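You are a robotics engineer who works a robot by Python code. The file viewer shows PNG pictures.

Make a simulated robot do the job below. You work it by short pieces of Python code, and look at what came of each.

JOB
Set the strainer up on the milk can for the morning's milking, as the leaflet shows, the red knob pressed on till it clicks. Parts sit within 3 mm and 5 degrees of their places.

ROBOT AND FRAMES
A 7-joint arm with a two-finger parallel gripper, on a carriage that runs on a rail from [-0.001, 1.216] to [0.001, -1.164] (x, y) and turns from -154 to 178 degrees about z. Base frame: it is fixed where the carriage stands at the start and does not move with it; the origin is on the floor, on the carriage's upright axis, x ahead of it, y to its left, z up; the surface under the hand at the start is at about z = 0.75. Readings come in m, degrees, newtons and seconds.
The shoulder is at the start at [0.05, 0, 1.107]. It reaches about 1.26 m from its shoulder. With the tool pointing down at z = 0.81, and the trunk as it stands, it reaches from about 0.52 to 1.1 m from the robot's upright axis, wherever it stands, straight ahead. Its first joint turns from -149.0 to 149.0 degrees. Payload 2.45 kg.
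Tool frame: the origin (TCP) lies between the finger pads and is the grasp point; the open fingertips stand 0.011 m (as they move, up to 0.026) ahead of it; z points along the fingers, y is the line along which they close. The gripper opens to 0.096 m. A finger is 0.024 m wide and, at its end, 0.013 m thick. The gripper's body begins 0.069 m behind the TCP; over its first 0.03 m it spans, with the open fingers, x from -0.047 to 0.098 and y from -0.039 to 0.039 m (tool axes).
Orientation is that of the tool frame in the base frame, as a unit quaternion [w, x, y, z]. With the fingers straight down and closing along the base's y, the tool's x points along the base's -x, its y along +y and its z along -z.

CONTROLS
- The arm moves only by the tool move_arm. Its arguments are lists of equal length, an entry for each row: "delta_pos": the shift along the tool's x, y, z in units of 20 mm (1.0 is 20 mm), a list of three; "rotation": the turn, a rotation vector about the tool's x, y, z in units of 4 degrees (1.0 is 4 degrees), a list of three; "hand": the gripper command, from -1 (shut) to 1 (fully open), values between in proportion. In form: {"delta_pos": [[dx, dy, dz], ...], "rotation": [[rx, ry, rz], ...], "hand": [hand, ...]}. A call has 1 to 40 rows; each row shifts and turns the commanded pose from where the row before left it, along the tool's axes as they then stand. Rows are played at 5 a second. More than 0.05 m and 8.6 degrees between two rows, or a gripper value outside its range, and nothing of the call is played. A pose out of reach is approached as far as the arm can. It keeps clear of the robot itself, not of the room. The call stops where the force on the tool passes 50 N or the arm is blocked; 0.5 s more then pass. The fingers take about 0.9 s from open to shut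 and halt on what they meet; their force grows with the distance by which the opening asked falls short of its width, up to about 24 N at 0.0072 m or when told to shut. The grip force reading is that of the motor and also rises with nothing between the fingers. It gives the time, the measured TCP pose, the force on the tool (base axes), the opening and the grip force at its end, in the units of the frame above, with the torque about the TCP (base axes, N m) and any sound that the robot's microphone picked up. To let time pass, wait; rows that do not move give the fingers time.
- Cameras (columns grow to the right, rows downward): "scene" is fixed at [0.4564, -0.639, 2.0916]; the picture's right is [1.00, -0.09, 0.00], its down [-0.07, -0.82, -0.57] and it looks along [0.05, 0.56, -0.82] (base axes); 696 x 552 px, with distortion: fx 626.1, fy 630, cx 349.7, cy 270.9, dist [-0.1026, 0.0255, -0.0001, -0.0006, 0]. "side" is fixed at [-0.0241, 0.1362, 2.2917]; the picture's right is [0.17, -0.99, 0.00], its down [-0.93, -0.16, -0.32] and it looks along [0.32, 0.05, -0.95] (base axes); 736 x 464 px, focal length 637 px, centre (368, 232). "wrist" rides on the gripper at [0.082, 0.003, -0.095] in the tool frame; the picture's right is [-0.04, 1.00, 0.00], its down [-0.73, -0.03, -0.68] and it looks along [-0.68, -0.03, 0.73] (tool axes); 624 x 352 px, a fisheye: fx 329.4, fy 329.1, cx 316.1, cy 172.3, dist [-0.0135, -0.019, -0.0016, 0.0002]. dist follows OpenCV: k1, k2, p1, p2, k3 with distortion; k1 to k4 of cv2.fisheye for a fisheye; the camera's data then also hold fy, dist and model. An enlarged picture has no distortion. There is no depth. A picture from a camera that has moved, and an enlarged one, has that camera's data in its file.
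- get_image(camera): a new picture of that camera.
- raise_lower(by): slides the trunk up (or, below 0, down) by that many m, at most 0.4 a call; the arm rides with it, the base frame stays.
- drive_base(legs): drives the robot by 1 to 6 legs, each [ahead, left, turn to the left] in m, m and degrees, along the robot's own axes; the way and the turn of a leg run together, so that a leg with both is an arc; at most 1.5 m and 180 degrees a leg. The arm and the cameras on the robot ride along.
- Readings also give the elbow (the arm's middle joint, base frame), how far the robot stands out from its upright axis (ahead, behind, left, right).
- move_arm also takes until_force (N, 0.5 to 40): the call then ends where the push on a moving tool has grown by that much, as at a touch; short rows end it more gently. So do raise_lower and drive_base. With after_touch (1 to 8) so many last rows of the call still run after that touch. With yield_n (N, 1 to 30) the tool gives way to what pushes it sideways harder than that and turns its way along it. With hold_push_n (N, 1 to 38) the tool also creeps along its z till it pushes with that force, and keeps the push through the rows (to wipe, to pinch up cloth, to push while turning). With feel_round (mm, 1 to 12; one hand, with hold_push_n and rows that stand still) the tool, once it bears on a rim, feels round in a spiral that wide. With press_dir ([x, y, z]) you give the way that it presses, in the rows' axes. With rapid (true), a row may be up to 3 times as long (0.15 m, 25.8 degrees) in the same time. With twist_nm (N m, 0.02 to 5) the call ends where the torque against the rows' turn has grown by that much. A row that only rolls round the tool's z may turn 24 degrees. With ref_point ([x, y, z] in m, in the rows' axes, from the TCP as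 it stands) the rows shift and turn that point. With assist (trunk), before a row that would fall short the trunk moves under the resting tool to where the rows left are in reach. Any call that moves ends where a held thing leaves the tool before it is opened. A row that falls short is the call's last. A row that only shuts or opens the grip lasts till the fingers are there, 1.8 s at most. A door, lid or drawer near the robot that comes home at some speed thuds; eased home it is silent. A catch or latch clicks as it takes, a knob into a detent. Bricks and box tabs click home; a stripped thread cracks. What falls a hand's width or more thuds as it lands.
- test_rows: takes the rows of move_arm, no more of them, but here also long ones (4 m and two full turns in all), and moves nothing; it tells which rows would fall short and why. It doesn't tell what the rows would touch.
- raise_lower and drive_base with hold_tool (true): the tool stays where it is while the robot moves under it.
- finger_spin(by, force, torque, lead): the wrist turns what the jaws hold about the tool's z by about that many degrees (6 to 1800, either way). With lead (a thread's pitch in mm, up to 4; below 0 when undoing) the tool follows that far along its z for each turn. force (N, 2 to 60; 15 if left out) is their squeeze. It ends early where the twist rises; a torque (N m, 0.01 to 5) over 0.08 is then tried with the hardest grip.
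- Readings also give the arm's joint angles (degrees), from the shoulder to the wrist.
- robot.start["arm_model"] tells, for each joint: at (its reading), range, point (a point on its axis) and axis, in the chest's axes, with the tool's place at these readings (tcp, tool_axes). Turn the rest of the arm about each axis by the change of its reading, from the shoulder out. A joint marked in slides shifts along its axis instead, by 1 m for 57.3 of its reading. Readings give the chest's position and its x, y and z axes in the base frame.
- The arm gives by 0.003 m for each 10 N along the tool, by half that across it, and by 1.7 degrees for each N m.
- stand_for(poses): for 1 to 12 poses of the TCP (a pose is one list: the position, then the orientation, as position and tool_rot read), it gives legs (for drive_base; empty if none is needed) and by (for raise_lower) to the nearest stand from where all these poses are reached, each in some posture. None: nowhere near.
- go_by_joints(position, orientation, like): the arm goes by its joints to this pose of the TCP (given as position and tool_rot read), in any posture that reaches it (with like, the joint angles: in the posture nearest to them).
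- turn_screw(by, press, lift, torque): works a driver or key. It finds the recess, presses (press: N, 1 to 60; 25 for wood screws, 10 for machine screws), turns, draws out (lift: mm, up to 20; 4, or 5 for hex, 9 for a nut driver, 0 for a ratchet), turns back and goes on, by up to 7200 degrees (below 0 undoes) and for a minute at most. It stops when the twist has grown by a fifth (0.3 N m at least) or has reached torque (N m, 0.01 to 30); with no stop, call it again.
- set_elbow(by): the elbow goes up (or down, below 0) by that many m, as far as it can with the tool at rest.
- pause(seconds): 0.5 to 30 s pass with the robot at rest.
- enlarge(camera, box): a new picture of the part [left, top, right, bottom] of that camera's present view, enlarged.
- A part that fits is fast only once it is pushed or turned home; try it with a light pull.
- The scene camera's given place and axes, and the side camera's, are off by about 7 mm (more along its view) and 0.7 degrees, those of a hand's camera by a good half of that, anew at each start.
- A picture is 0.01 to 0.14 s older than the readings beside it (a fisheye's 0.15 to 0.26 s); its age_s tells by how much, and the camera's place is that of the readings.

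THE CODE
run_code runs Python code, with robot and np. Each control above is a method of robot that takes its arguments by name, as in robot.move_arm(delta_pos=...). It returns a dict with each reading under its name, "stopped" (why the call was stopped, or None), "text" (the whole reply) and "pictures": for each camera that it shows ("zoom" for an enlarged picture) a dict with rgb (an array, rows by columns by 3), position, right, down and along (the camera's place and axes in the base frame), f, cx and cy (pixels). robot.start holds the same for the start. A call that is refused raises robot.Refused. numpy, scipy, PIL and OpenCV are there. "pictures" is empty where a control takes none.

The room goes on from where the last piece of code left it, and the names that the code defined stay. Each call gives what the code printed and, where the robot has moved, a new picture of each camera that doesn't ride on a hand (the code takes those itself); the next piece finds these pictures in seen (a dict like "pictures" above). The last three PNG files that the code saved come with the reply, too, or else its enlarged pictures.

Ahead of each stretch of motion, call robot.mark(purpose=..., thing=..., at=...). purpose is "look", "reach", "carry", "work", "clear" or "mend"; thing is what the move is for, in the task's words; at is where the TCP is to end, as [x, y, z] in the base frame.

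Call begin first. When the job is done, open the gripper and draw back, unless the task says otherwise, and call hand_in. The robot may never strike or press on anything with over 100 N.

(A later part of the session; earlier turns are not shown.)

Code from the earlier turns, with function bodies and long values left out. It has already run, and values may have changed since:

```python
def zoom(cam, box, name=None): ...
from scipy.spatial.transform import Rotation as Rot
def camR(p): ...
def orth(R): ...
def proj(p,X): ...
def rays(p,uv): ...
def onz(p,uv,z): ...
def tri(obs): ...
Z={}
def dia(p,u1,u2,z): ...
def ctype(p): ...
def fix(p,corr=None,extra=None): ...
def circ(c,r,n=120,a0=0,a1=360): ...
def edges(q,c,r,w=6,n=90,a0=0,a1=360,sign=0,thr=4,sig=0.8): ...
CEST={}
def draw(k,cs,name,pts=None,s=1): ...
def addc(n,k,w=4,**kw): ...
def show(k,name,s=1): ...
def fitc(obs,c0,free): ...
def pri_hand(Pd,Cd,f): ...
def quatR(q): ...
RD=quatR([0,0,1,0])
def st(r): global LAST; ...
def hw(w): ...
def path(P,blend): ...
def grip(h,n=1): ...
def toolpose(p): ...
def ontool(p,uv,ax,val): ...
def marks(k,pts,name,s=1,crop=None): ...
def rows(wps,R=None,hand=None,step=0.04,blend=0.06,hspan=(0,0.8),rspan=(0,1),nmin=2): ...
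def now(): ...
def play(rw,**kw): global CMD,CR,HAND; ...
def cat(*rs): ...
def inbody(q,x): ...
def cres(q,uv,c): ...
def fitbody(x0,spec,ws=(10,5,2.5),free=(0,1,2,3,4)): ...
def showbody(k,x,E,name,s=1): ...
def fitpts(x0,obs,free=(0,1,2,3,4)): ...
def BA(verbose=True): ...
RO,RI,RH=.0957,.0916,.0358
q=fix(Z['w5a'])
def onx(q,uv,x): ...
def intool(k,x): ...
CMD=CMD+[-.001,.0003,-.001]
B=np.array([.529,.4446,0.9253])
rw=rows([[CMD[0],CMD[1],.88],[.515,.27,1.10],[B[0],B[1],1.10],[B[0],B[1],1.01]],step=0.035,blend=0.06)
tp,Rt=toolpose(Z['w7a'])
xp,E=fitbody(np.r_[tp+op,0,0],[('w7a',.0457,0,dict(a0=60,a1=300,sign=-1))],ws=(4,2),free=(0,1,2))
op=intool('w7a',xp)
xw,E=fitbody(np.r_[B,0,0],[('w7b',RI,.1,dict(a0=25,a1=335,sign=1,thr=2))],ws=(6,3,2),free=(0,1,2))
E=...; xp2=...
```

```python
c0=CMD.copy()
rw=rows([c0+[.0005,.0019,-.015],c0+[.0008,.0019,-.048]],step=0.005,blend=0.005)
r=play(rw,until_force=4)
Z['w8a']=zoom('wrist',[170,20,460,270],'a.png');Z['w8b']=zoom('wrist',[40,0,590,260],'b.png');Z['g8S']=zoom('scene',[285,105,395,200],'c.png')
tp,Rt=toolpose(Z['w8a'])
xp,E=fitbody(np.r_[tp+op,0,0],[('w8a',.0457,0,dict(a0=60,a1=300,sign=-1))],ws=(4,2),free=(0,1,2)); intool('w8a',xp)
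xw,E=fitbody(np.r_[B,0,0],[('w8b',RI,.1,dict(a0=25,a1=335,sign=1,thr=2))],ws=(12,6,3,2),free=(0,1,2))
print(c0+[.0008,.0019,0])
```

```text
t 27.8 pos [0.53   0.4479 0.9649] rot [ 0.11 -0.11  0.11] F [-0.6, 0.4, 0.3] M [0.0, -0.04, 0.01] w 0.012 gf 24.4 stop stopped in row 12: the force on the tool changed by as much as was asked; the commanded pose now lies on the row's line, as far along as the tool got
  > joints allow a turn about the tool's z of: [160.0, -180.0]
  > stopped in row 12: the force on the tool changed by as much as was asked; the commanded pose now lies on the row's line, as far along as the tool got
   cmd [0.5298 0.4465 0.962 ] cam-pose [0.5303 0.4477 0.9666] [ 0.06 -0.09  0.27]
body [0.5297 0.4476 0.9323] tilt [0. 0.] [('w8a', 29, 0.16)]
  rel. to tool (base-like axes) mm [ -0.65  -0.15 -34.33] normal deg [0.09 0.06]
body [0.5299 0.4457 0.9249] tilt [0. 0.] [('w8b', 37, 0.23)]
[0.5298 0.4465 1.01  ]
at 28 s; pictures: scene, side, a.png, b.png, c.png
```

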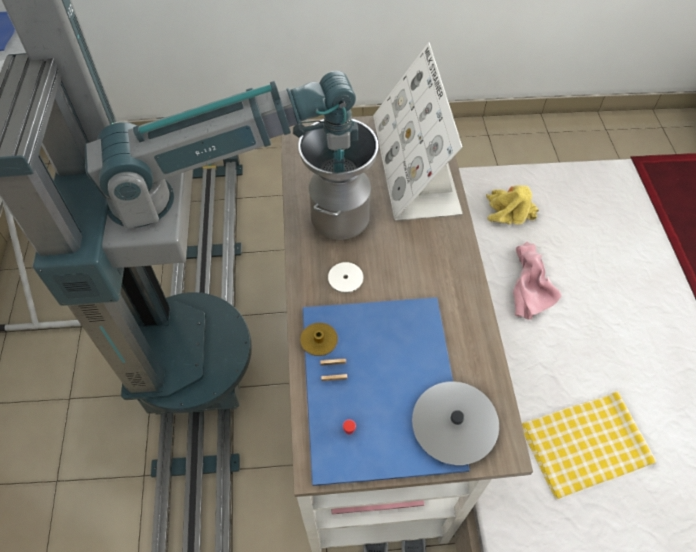

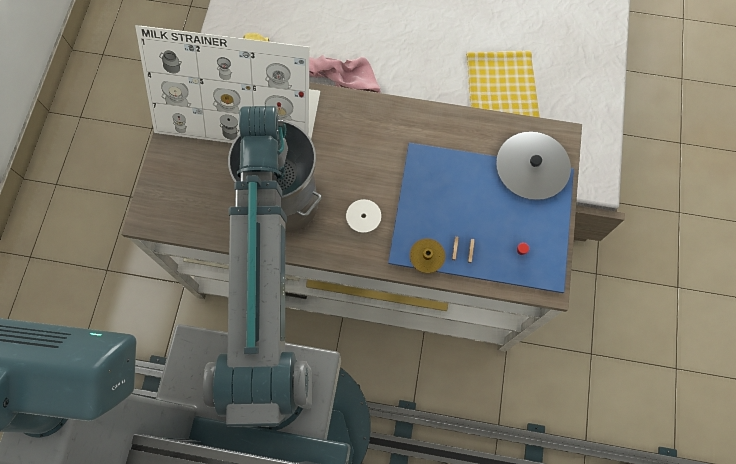

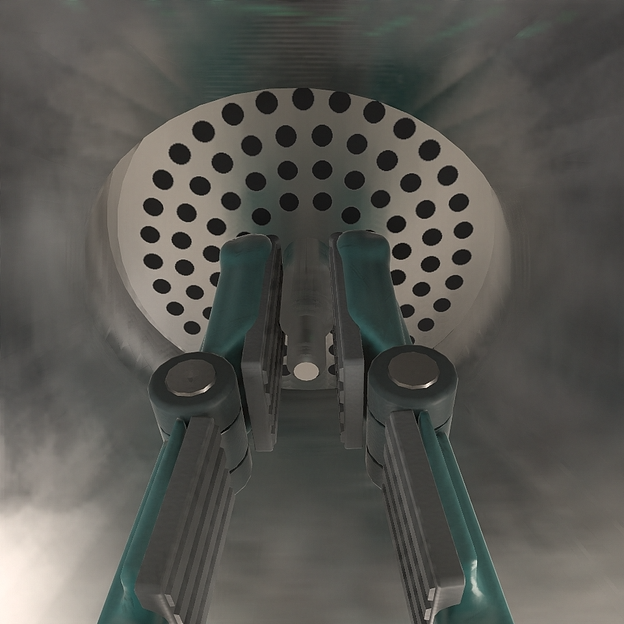

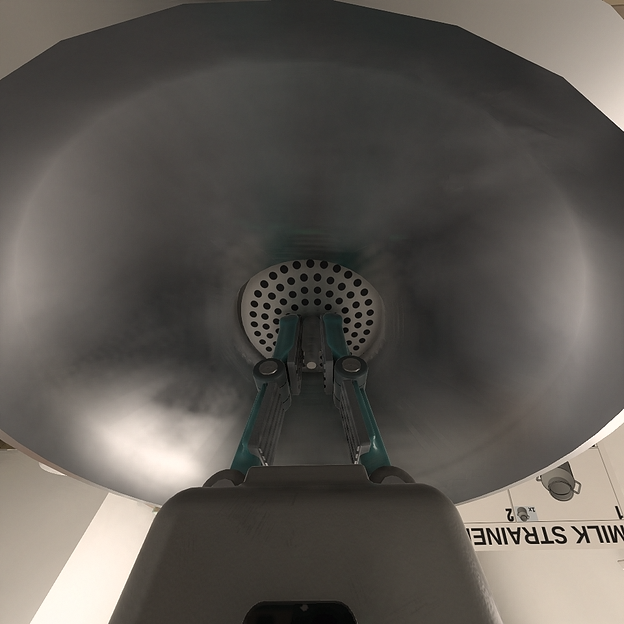

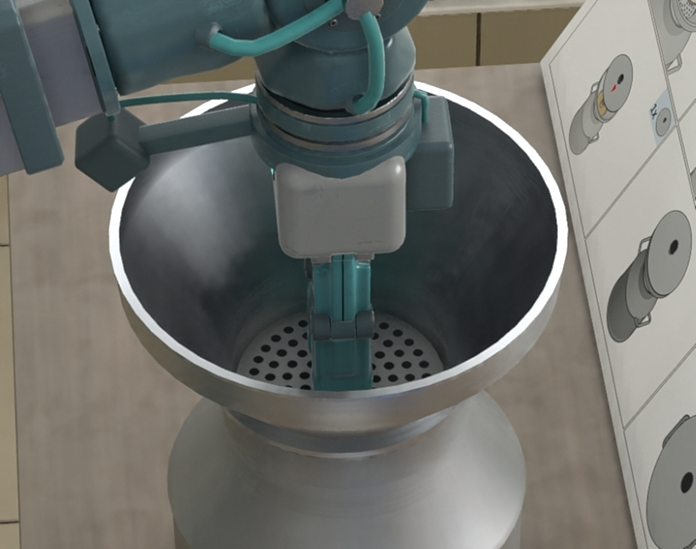

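```python
CMD=np.array([.5298,.4465,.9662])
r=play(rows([CMD+[.0014,-.0016,0]]))
Z['w9a']=zoom('wrist',[170,20,460,270],'a.png');Z['w9b']=zoom('wrist',[20,0,610,260],'b.png')
tp,Rt=toolpose(Z['w9a'])
xp,E=fitbody(np.r_[tp+op,0,0],[('w9a',.0457,0,dict(a0=60,a1=300,sign=-1))],ws=(4,2),free=(0,1,2)); intool('w9a',xp)
xw,E=fitbody(np.r_[B,0,0],[('w9b',RI,.1,dict(a0=35,a1=325,sign=1,thr=2))],ws=(16,8,3,2),free=(0,1,2)); showbody('w9b',xw,E,'b.png')
print((tp+Rt.apply(RD.inv().apply(op))-xw[:3])*1000)
```

```text
t 28.7 pos [0.5307 0.4455 0.9664] rot [0.11 0.   0.11] F [-0.1, 0.2, -0.8] M [0.02, 0.0, 0.0] w 0.012 gf 23.8 stop None
  > joints allow a turn about the tool's z of: [160.0, -180.0]
   cmd [0.5312 0.4449 0.9662] cam-pose [0.5331 0.4447 0.9672] [ 0.12 -0.05  0.22]
body [0.5323 0.4447 0.9331] tilt [0. 0.] [('w9a', 51, 0.23)]
  rel. to tool (base-like axes) mm [ -0.77  -0.05 -34.11] normal deg [0.05 0.12]
body [0.532  0.444  0.9254] tilt [0. 0.] [('w9b', 53, 0.24)]
[0.3474 0.7837 7.5669]
at 29 s; pictures: scene, side, a.png, b.png
```

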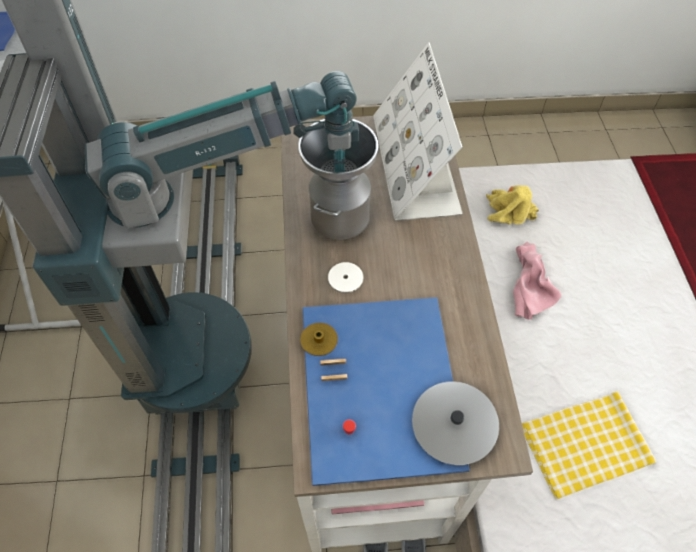

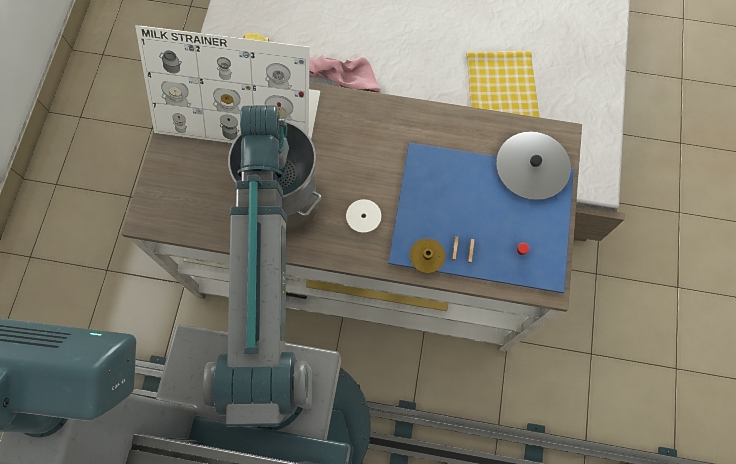

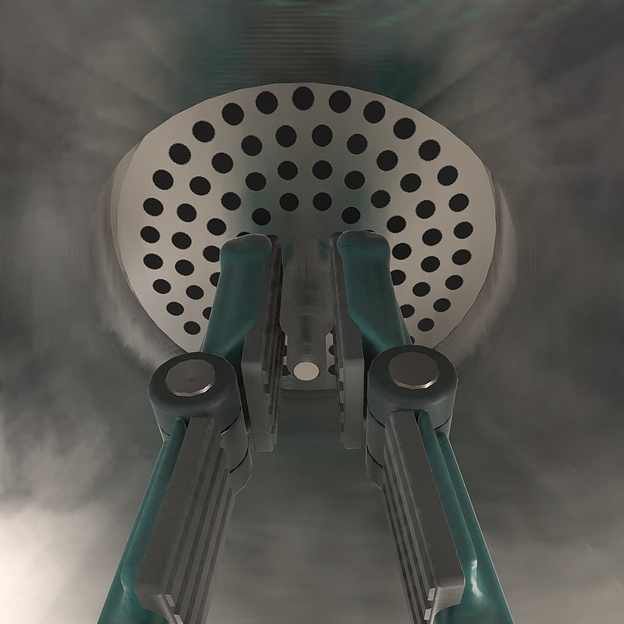

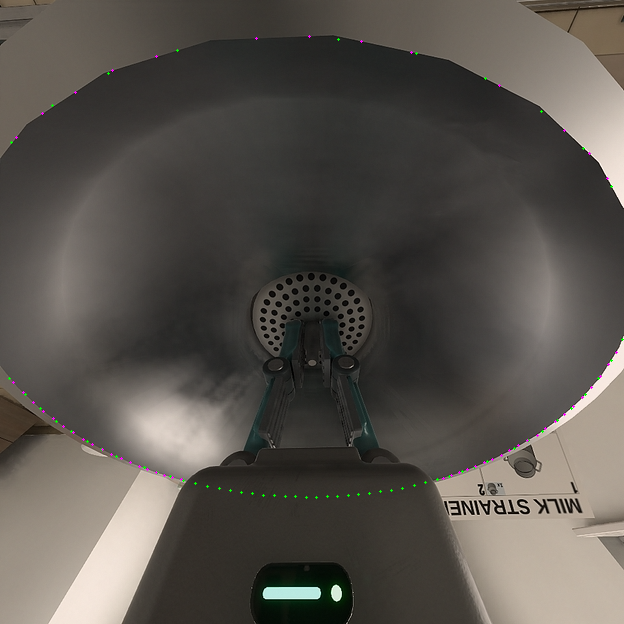

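```python
print('handle',tri([(fix(Z['canS']),(194,338)),(fix(Z['canD']),(365,352))]),tri([(fix(Z['canS']),(305,373)),(fix(Z['canD']),(434,272))]))
fc=CEST['filtc']
robot.mark(purpose="clear",thing="perforated disc",at=[0.531,0.445,1.08])
grip(hw(.026))
robot.mark(purpose="reach",thing="filter disc",at=[float(fc[0]),float(fc[1]),0.764])
rw=rows([[CMD[0],CMD[1],1.095],[fc[0],fc[1],1.095],[fc[0],fc[1],.783]],hand=1.0,step=0.04,blend=0.06,hspan=(0.25,0.8))
print(robot.test_rows(**rw)['text'],len(rw['hand']))
r=play(rw)
Z['w10a']=zoom('wrist',[130,10,500,270],'a.png');Z['g10S']=zoom('scene',[305,235,390,310],'b.png');Z['g10D']=zoom('side',[200,105,350,215],'c.png')
xf,E=fitbody(np.r_[fc[:3],0,0],[('w10a',.0447,0,dict(sign=-1,thr=12))],ws=(10,5,2),free=(0,1,2)); of=intool('w10a',xf); showbody('w10a',xf,E,'a.png')
```

```text
handle (array([0.4612, 0.3719, 0.8841]), [0.00024550777169413086, 0.0002455077716941297]) (array([0.5145, 0.3457, 0.8818]), [0.0008663600016109385, 0.0008663600016110025])
t 29.4 pos [0.5308 0.4454 0.9665] rot [0.11 0.   0.11] F [-0.3, 0.7, 0.2] M [-0.02, 0.0, -0.02] w 0.0261 gf 0.1 stop None
  > mean force: [-0.12, -0.17, -0.4]
  > joints allow a turn about the tool's z of: [160.0, -180.0]
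   cmd [0.5312 0.4449 0.9662] cam-pose [0.5331 0.4446 0.9673] [ 0.12 -0.05  0.22]
every row is in reach 17
t 33.4 pos [0.5262 0.2428 0.7827] rot [ 0.23 -0.23  0.23] F [-0.4, -0.4, -0.2] M [-0.01, -0.02, -0.05] w 0.0959 gf 0.0 stop None
  > joints allow a turn about the tool's z of: [180.0, -160.0]
   cmd [0.5294 0.2435 0.783 ] cam-pose [0.5274 0.2443 0.7831] [ 0.11 -0.24  0.14]
body [0.5289 0.2441 0.7539] tilt [0. 0.] [('w10a', 90, 0.01)]
  rel. to tool (base-like axes) mm [  1.33  -0.31 -29.23] normal deg [0.24 0.11]
at 33 s; pictures: scene, side, b.png, c.png, a.png
```

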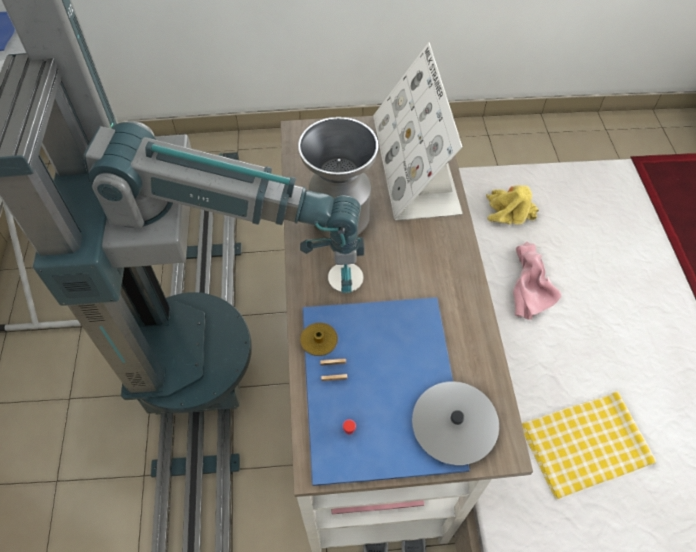

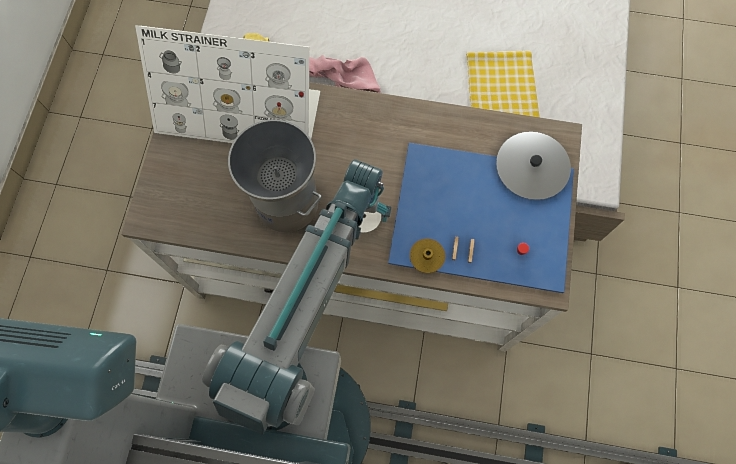

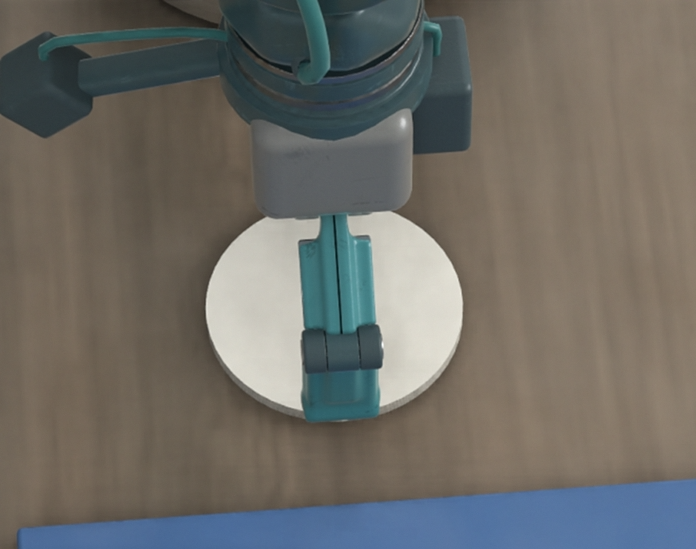

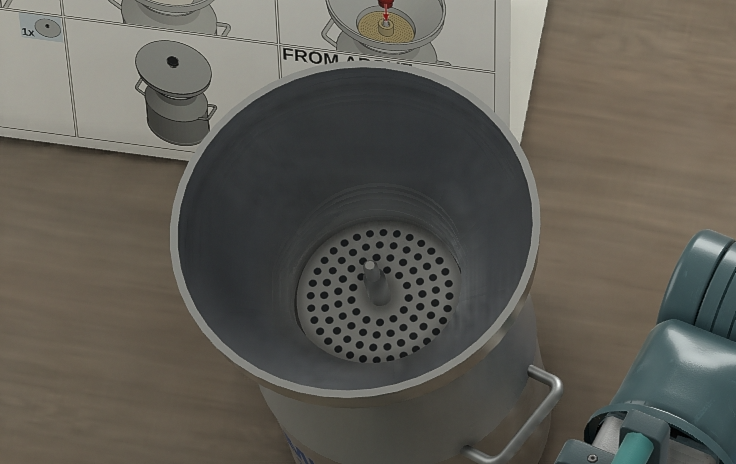

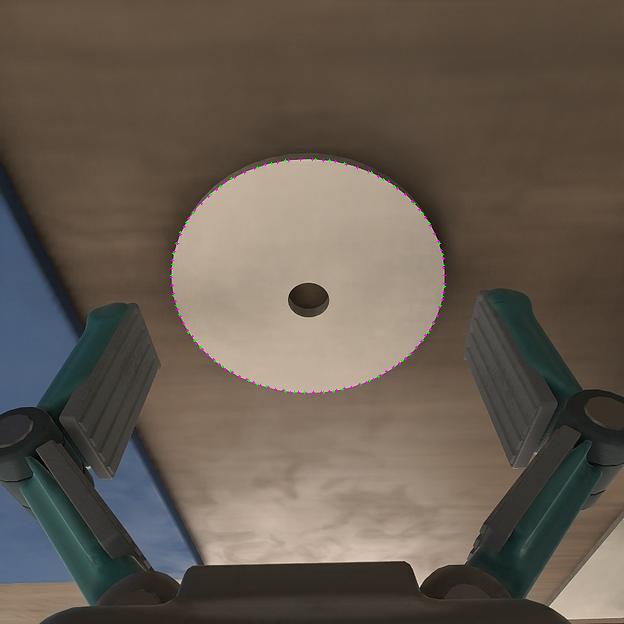

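```python
Z['g10S2']=zoom('scene',[285,105,395,200],'b.png')
r=play(rows([CMD+[.0009,-.0002,-.0212]],step=0.005),until_force=4)
Z['w11a']=zoom('wrist',[130,10,500,270])
tp,Rt=toolpose(Z['w11a'])
xf,E=fitbody(np.r_[xf[:3],0,0],[('w11a',.0447,0,dict(sign=-1,thr=12))],ws=(10,5,2),free=(0,1,2)); of=intool('w11a',xf); showbody('w11a',xf,E,'a.png')
```

```text
t 35.2 pos [0.5292 0.2433 0.7628] rot [ 0.23 -0.23  0.23] F [0.4, -0.6, 0.3] M [0.0, -0.01, 0.02] w 0.0959 gf 0.1 stop None
  > joints allow a turn about the tool's z of: [180.0, -160.0]
   cmd [0.5303 0.2433 0.7618] cam-pose [0.5306 0.243  0.7616] [ 0.07 -0.16  0.16]
body [0.5298 0.243  0.7523] tilt [0. 0.] [('w11a', 90, 0.23)]
  rel. to tool (base-like axes) mm [-0.77  0.06 -9.38] normal deg [0.16 0.07]
at 35 s; pictures: scene, side, b.png, a.png
```

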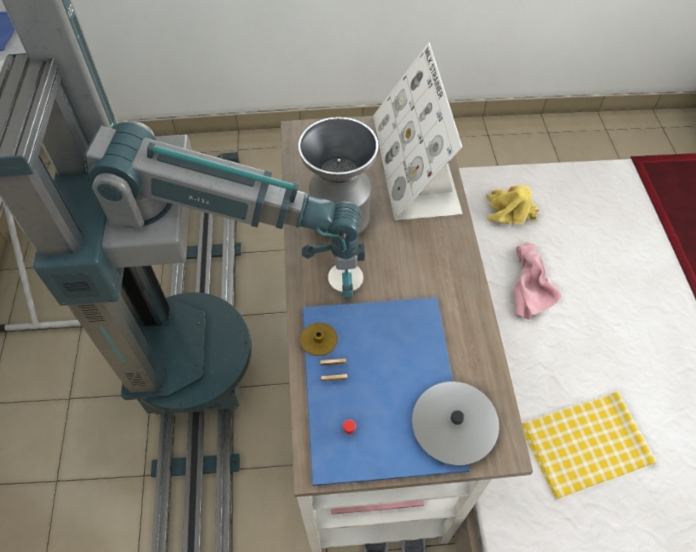

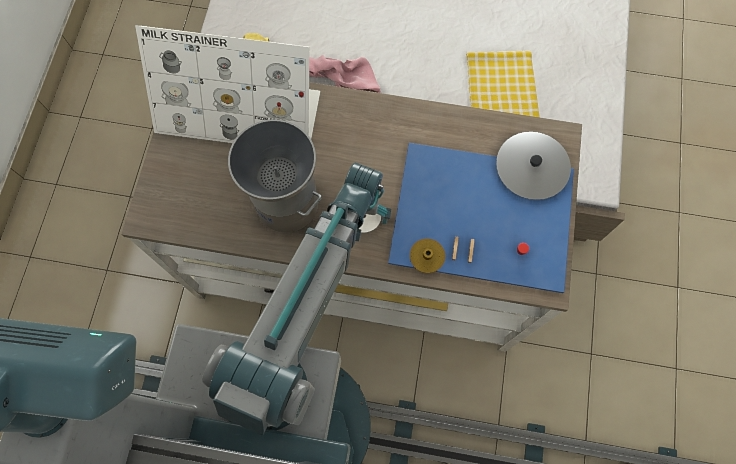

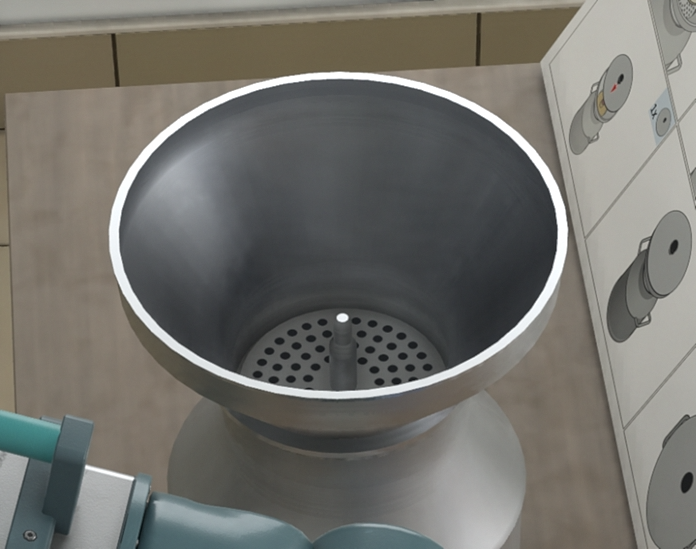

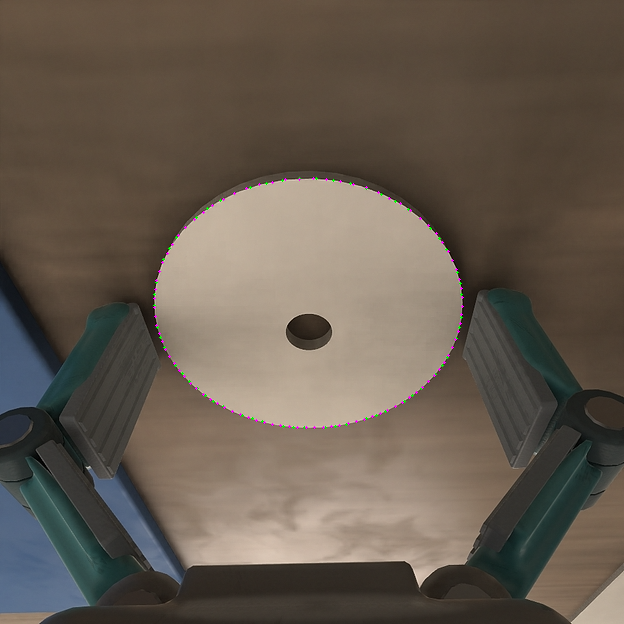

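```python
r=play(dict(delta_pos=[[0,0,.04],[0,0,0],[0,0,0]],rotation=[[0,0,0]]*3,hand=[hw(.084)]*3))
Z['w12a']=zoom('wrist',[130,10,500,270]); Z['w12b']=zoom('wrist',[150,100,240,190],'b.png'); Z['g12S']=zoom('scene',[315,255,380,310],'c.png')
xf,E=fitbody(np.r_[xf[:3],0,0],[('w12a',.0447,0,dict(sign=-1,thr=12))],ws=(10,5,2),free=(0,1,2)); of=intool('w12a',xf); showbody('w12a',xf,E,'a.png')
PIN=tri([(fix(Z['g10S2']),(342.5,317.5)),(fix(Z['g10D']),(369,265))]); print(PIN)
```

```text
t 36.4 pos [0.5288 0.2434 0.764 ] rot [ 0.   -0.11  0.23] F [-0.1, -0.4, 8.6] M [-0.01, 0.07, -0.03] w 0.0881 gf 11.4 stop None
  > mean force: [0.55, -0.08, 8.63]
  > joints allow a turn about the tool's z of: [180.0, -160.0]
   cmd [0.5303 0.2433 0.761 ] cam-pose [0.5294 0.2442 0.7643] [ 0.02 -0.17  0.16]
body [0.5289 0.2441 0.7544] tilt [0. 0.] [('w12a', 81, 0.22)]
  rel. to tool (base-like axes) mm [-0.57 -0.03 -9.84] normal deg [0.17 0.02]
(array([0.5302, 0.445 , 0.9728]), [0.00011064777523381425, 0.00011064777523391981])
at 36 s; pictures: scene, side, b.png, c.png, a.png
```

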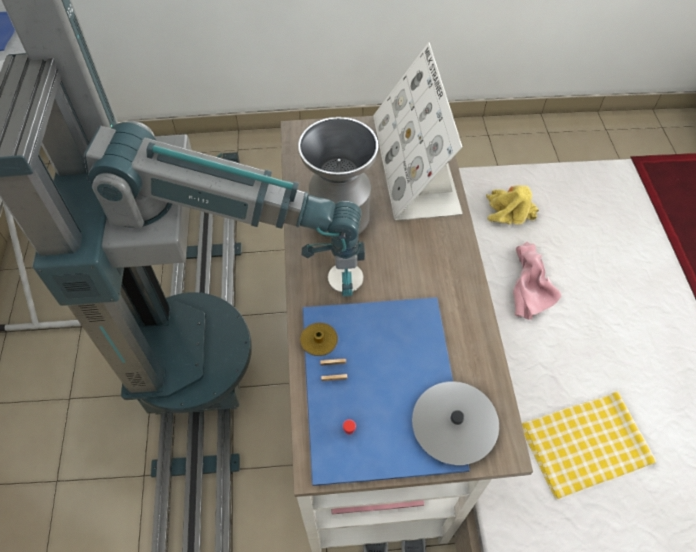

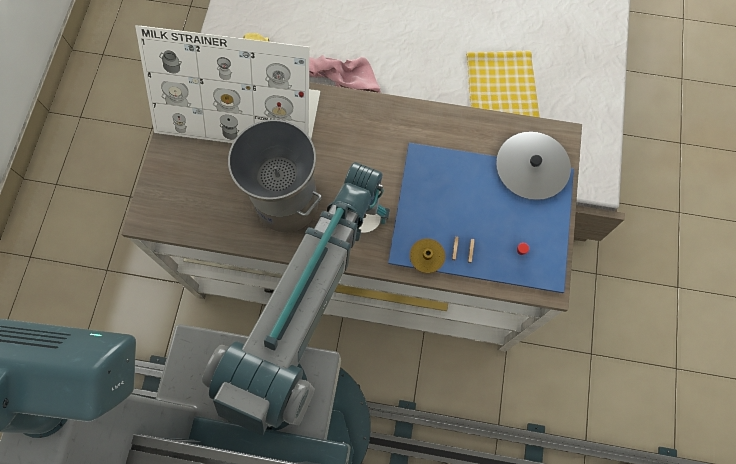

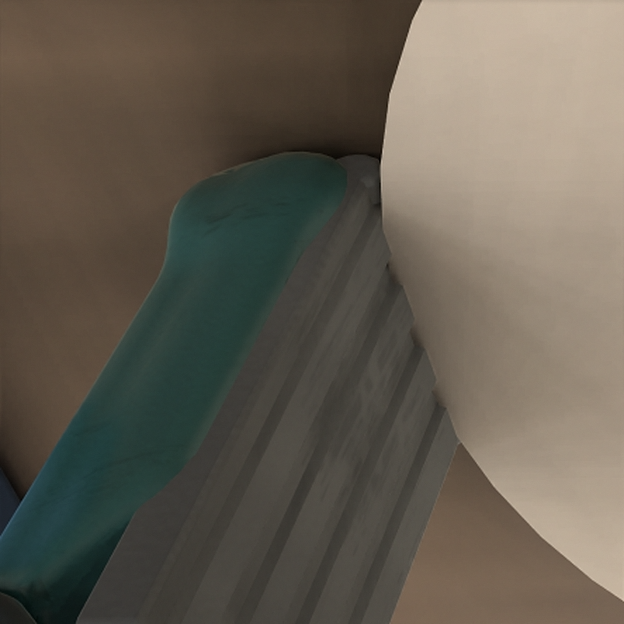

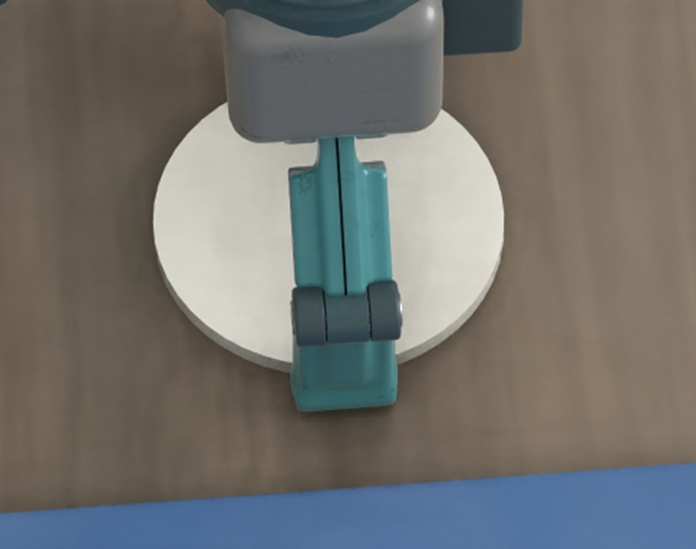

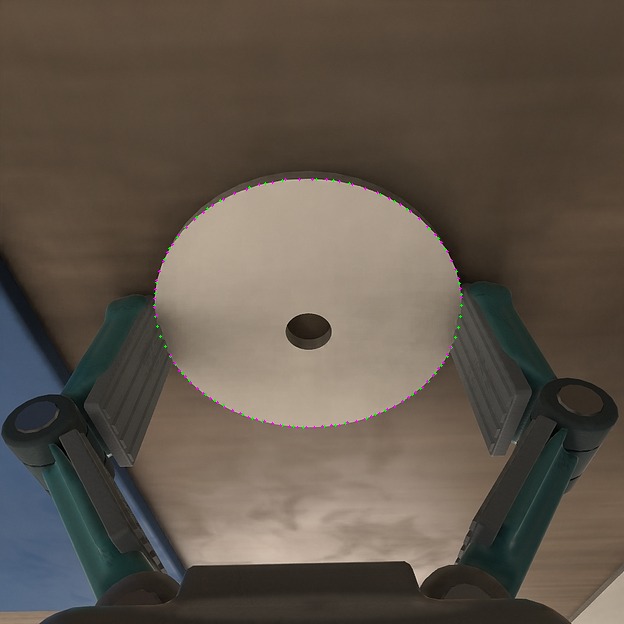

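```python
PIN=PIN[0]
robot.mark(purpose="carry",thing="filter disc",at=[0.5305,0.445,0.985])
r=play(rows([CMD+[0,0,.04]],step=0.012))
Z['w13a']=zoom('wrist',[130,10,500,270]); tp,Rt=toolpose(Z['w13a'])
xf,E=fitbody(np.r_[tp+of,0,0],[('w13a',.0447,0,dict(sign=-1,thr=10))],ws=(6,4,2)); intool('w13a',xf); showbody('w13a',xf,E,'a.png')
```

```text
t 38.1 pos [0.5293 0.2453 0.8021] rot [ 0.   -0.11  0.23] F [-0.4, 0.3, 0.3] M [-0.03, 0.01, 0.01] w 0.0881 gf 11.6 stop None
  > joints allow a turn about the tool's z of: [180.0, -160.0]
   cmd [0.5303 0.2433 0.801 ] cam-pose [0.5307 0.2446 0.8032] [-0.01 -0.14  0.17]
body [0.5302 0.2446 0.7932] tilt [-0.16 -0.02] [('w13a', 79, 0.04)]
  rel. to tool (base-like axes) mm [-0.54  0.   -9.98] normal deg [0.12 0.15]
at 38 s; pictures: scene, side, a.png
```

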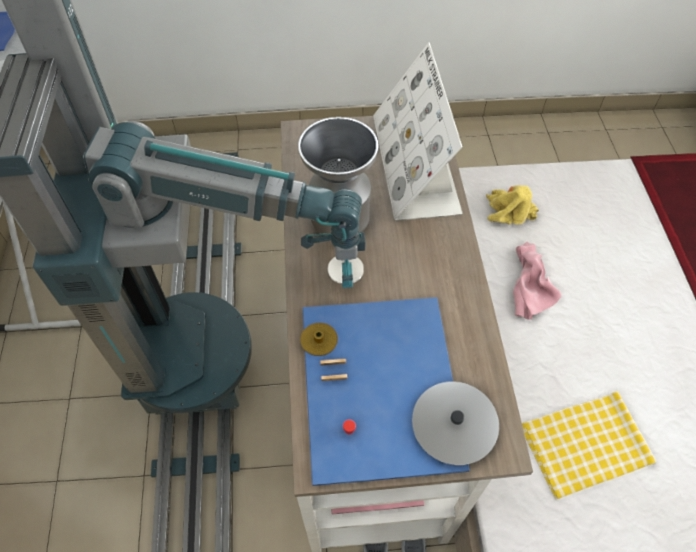

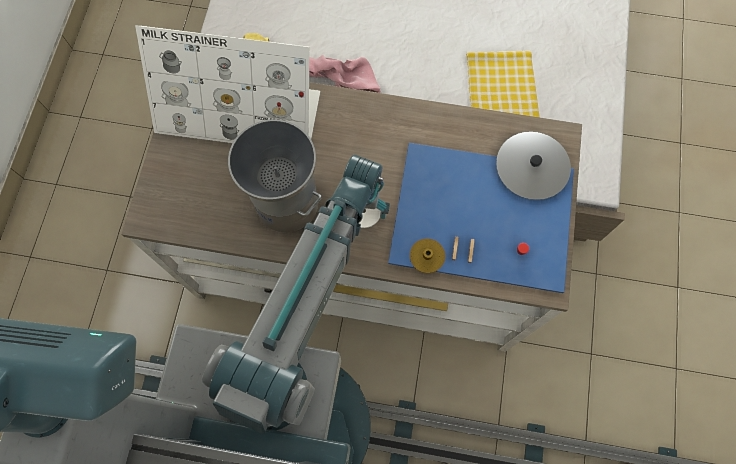

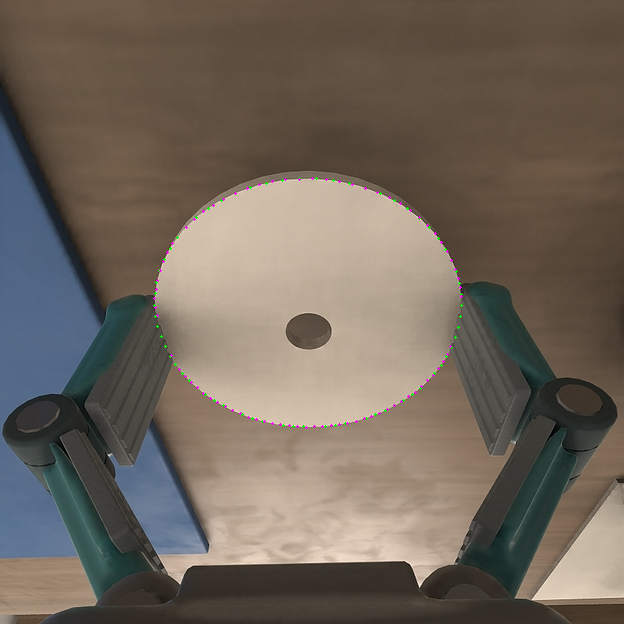

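```python
T=np.array([PIN[0]+.0005,PIN[1],0.996])
rw=rows([[CMD[0],CMD[1],1.075],[T[0],T[1],1.075],T],step=0.03,blend=0.045)
print(robot.test_rows(**rw)['text'],len(rw['hand']))
r=play(rw)
PINB=PIN-[.5289,.4447,.9252]
def bowlfit(k):
    xw,E=fitbody(np.r_[B,0,0],[(k,RI,.1,dict(a0=35,a1=325,sign=1,thr=2))],ws=(10,5,3,2),free=(0,1,2)); return xw,E
Z['w14a']=zoom('wrist',[130,10,500,270]); Z['w14b']=zoom('wrist',[40,0,590,260]); tp,Rt=toolpose(Z['w14a'])
xf,E=fitbody(np.r_[tp+of,0,0],[('w14a',.0447,0,dict(sign=-1,thr=10))],ws=(6,4,2)); intool('w14a',xf); showbody('w14a',xf,E,'a.png')
xw,E=bowlfit('w14b'); showbody('w14b',xw,E,'b.png'); print('filter top - pin top',(xf[:3]-xw[:3]-PINB)*1000)
Z['g14S']=zoom('scene',[285,105,395,200],'c.png')
```

```text
every row is in reach 20
t 42.6 pos [0.5299 0.4465 0.9971] rot [ 0.   -0.11  0.23] F [0.5, -0.5, -0.4] M [0.0, 0.01, 0.0] w 0.0881 gf 11.0 stop None
  > joints allow a turn about the tool's z of: [160.0, -180.0]
   cmd [0.5307 0.445  0.996 ] cam-pose [0.5303 0.4467 0.9973] [ 0.05 -0.14  0.12]
body [0.5298 0.4467 0.9873] tilt [-0.09 -0.02] [('w14a', 79, 0.01)]
  rel. to tool (base-like axes) mm [-0.52 -0.01 -9.97] normal deg [0.12 0.14]
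body [0.5295 0.4462 0.9237] tilt [0. 0.] [('w14b', 76, 0.25)]
filter top - pin top [-0.9148  0.1339 16.0896]
at 43 s; pictures: scene, side, a.png, b.png, c.png
```

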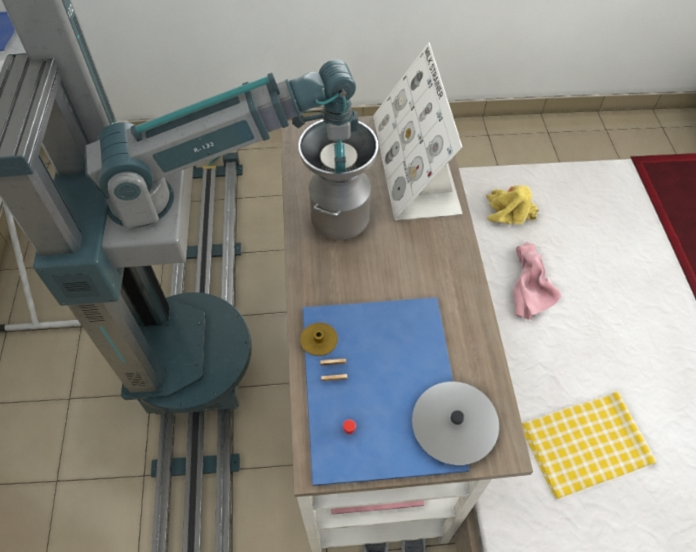

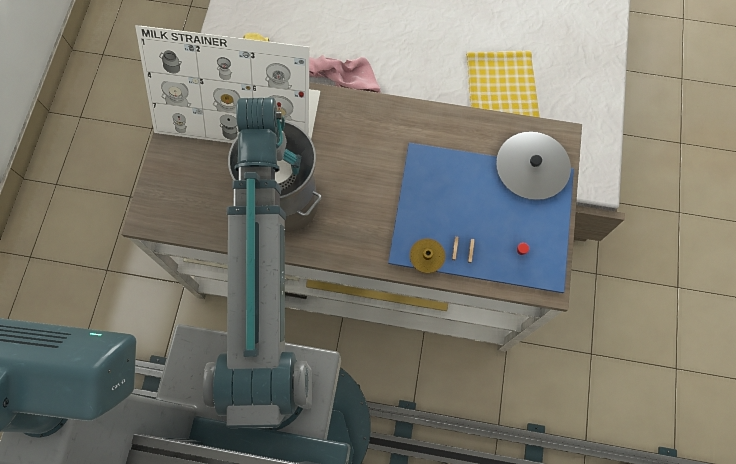

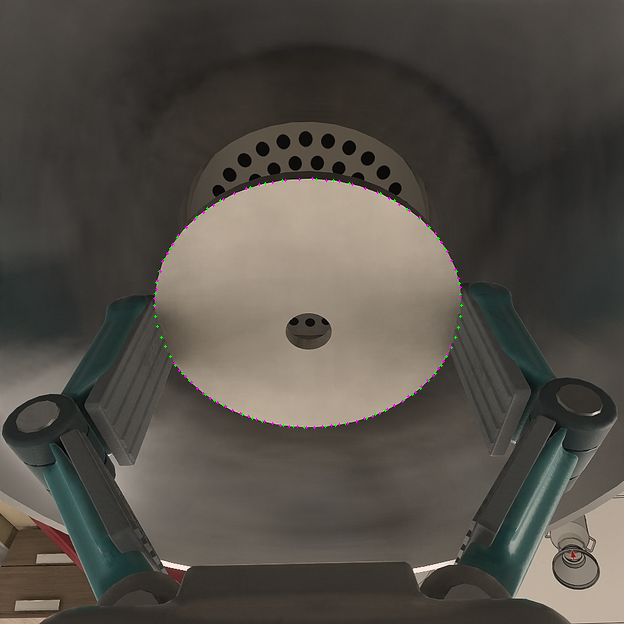

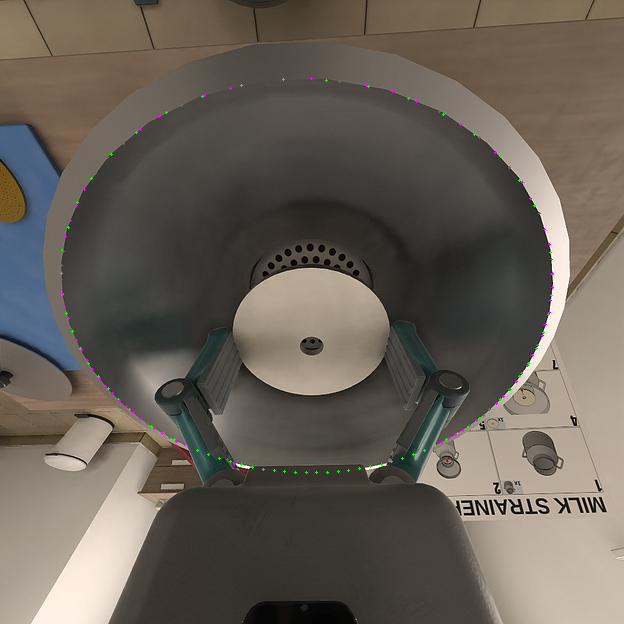

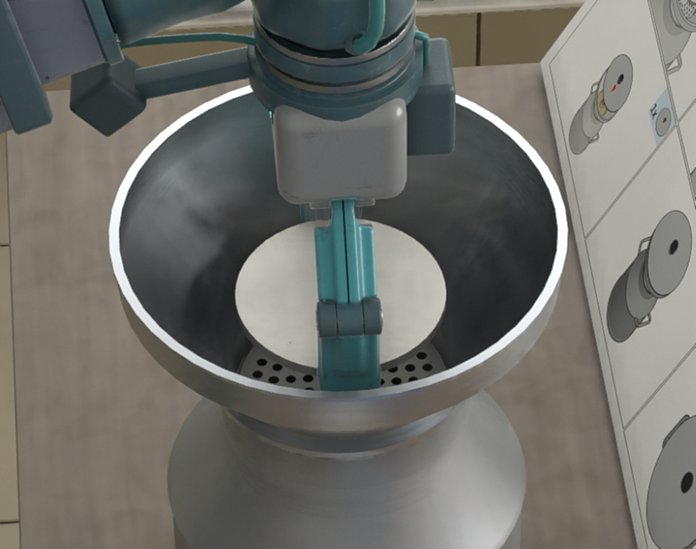

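```python
c0=CMD.copy()
r=play(rows([CMD+[.0003,-.0001,-.016]],step=0.004),until_force=3)
Z['w15a']=zoom('wrist',[130,10,500,270]); Z['w15b']=zoom('wrist',[40,0,590,260]); Z['w15c']=zoom('wrist',[280,120,350,190],'b.png'); tp,Rt=toolpose(Z['w15a'])
xf,E=fitbody(np.r_[tp+of,0,0],[('w15a',.0447,0,dict(sign=-1,thr=10))],ws=(6,4,2)); intool('w15a',xf); showbody('w15a',xf,E,'a.png')
xw,E=bowlfit('w15b'); print('filter top - pin top',(xf[:3]-xw[:3]-PINB)*1000)
```

```text
t 44.4 pos [0.5295 0.4449 0.9811] rot [ 0.   -0.11  0.23] F [0.1, -0.5, 0.2] M [-0.01, 0.01, -0.01] w 0.0881 gf 11.4 stop None
  > joints allow a turn about the tool's z of: [160.0, -180.0]
   cmd [0.531  0.4449 0.98  ] cam-pose [0.5315 0.446  0.9816] [ 0.03 -0.14  0.17]
body [0.5311 0.446  0.9716] tilt [-0.13 -0.03] [('w15a', 80, 0.02)]
  rel. to tool (base-like axes) mm [ -0.5  -0.  -10. ] normal deg [0.11 0.16]
body [0.5298 0.4456 0.9232] tilt [0. 0.] [('w15b', 77, 0.23)]
filter top - pin top [0.0008 0.0124 0.7748]
at 44 s; pictures: scene, side, b.png, a.png
```

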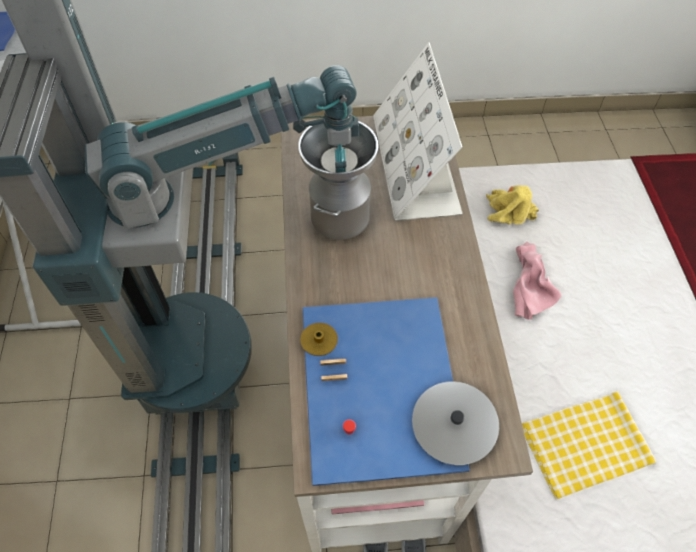

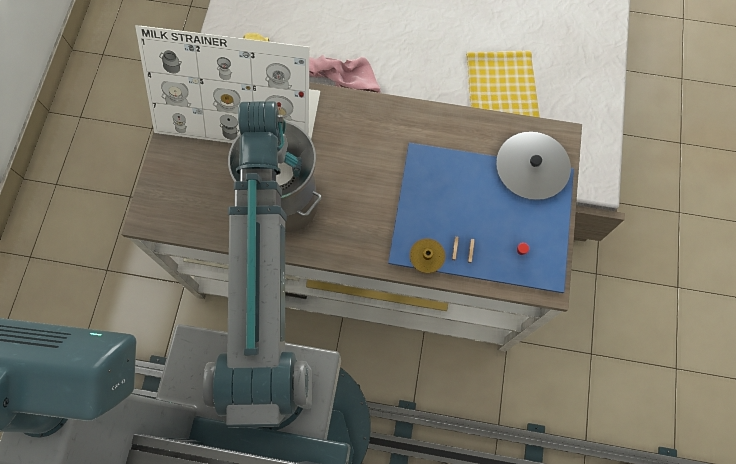

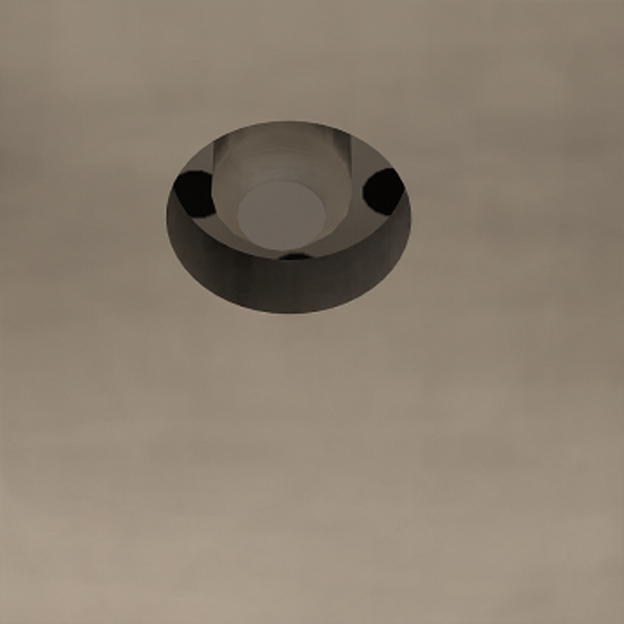

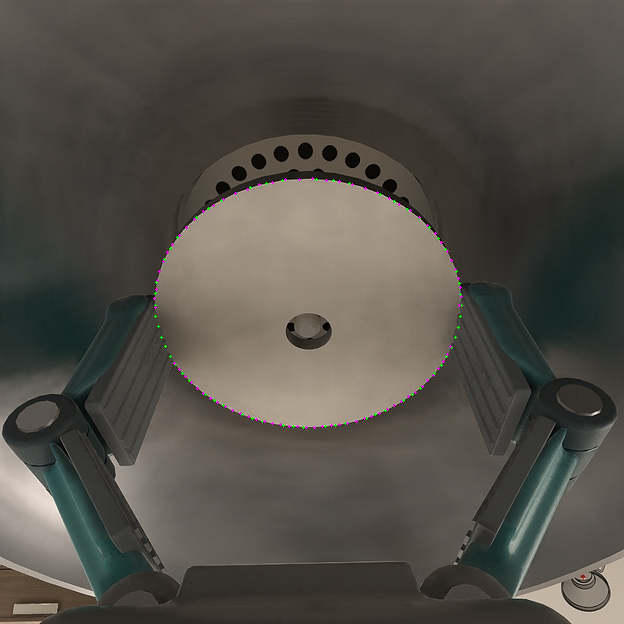

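```python
robot.mark(purpose="clear",thing="filter disc",at=[0.531,0.445,1.08])
grip(hw(.0925),2)
Z['w16a']=zoom('wrist',[190,10,440,220],'a.png'); Z['w16b']=zoom('wrist',[40,0,590,260]); Z['g16S']=zoom('scene',[285,105,395,200],'b.png')
xw,E=bowlfit('w16b')
xf,E=fitbody(np.r_[xw[:3]+[.0013,.0003,.012],0,0],[('w16a',.0447,0,dict(a0=-110,a1=110,sign=-1,thr=6))],ws=(8,4,2),free=(0,1,2)); print((xf[:3]-xw[:3])*1000); showbody('w16a',xf,E,'a.png')
```

```text
t 45.4 pos [0.5295 0.4449 0.9811] rot [ 0.   -0.11  0.23] F [-0.2, 0.0, 0.1] M [-0.03, 0.0, 0.0] w 0.0928 gf 0.1 stop None
  > mean force: [-0.06, 0.09, 0.21]
  > joints allow a turn about the tool's z of: [160.0, -180.0]
   cmd [0.531  0.4449 0.98  ] cam-pose [0.5317 0.446  0.9815] [ 0.03 -0.15  0.17]
body [0.5296 0.4457 0.9243] tilt [0. 0.] [('w16b', 74, 0.25)]
body [0.5289 0.445  0.9386] tilt [0. 0.] [('w16a', 13, 0.08)]
[-0.6932 -0.646  14.3385]
at 45 s; pictures: scene, side, b.png, a.png
```

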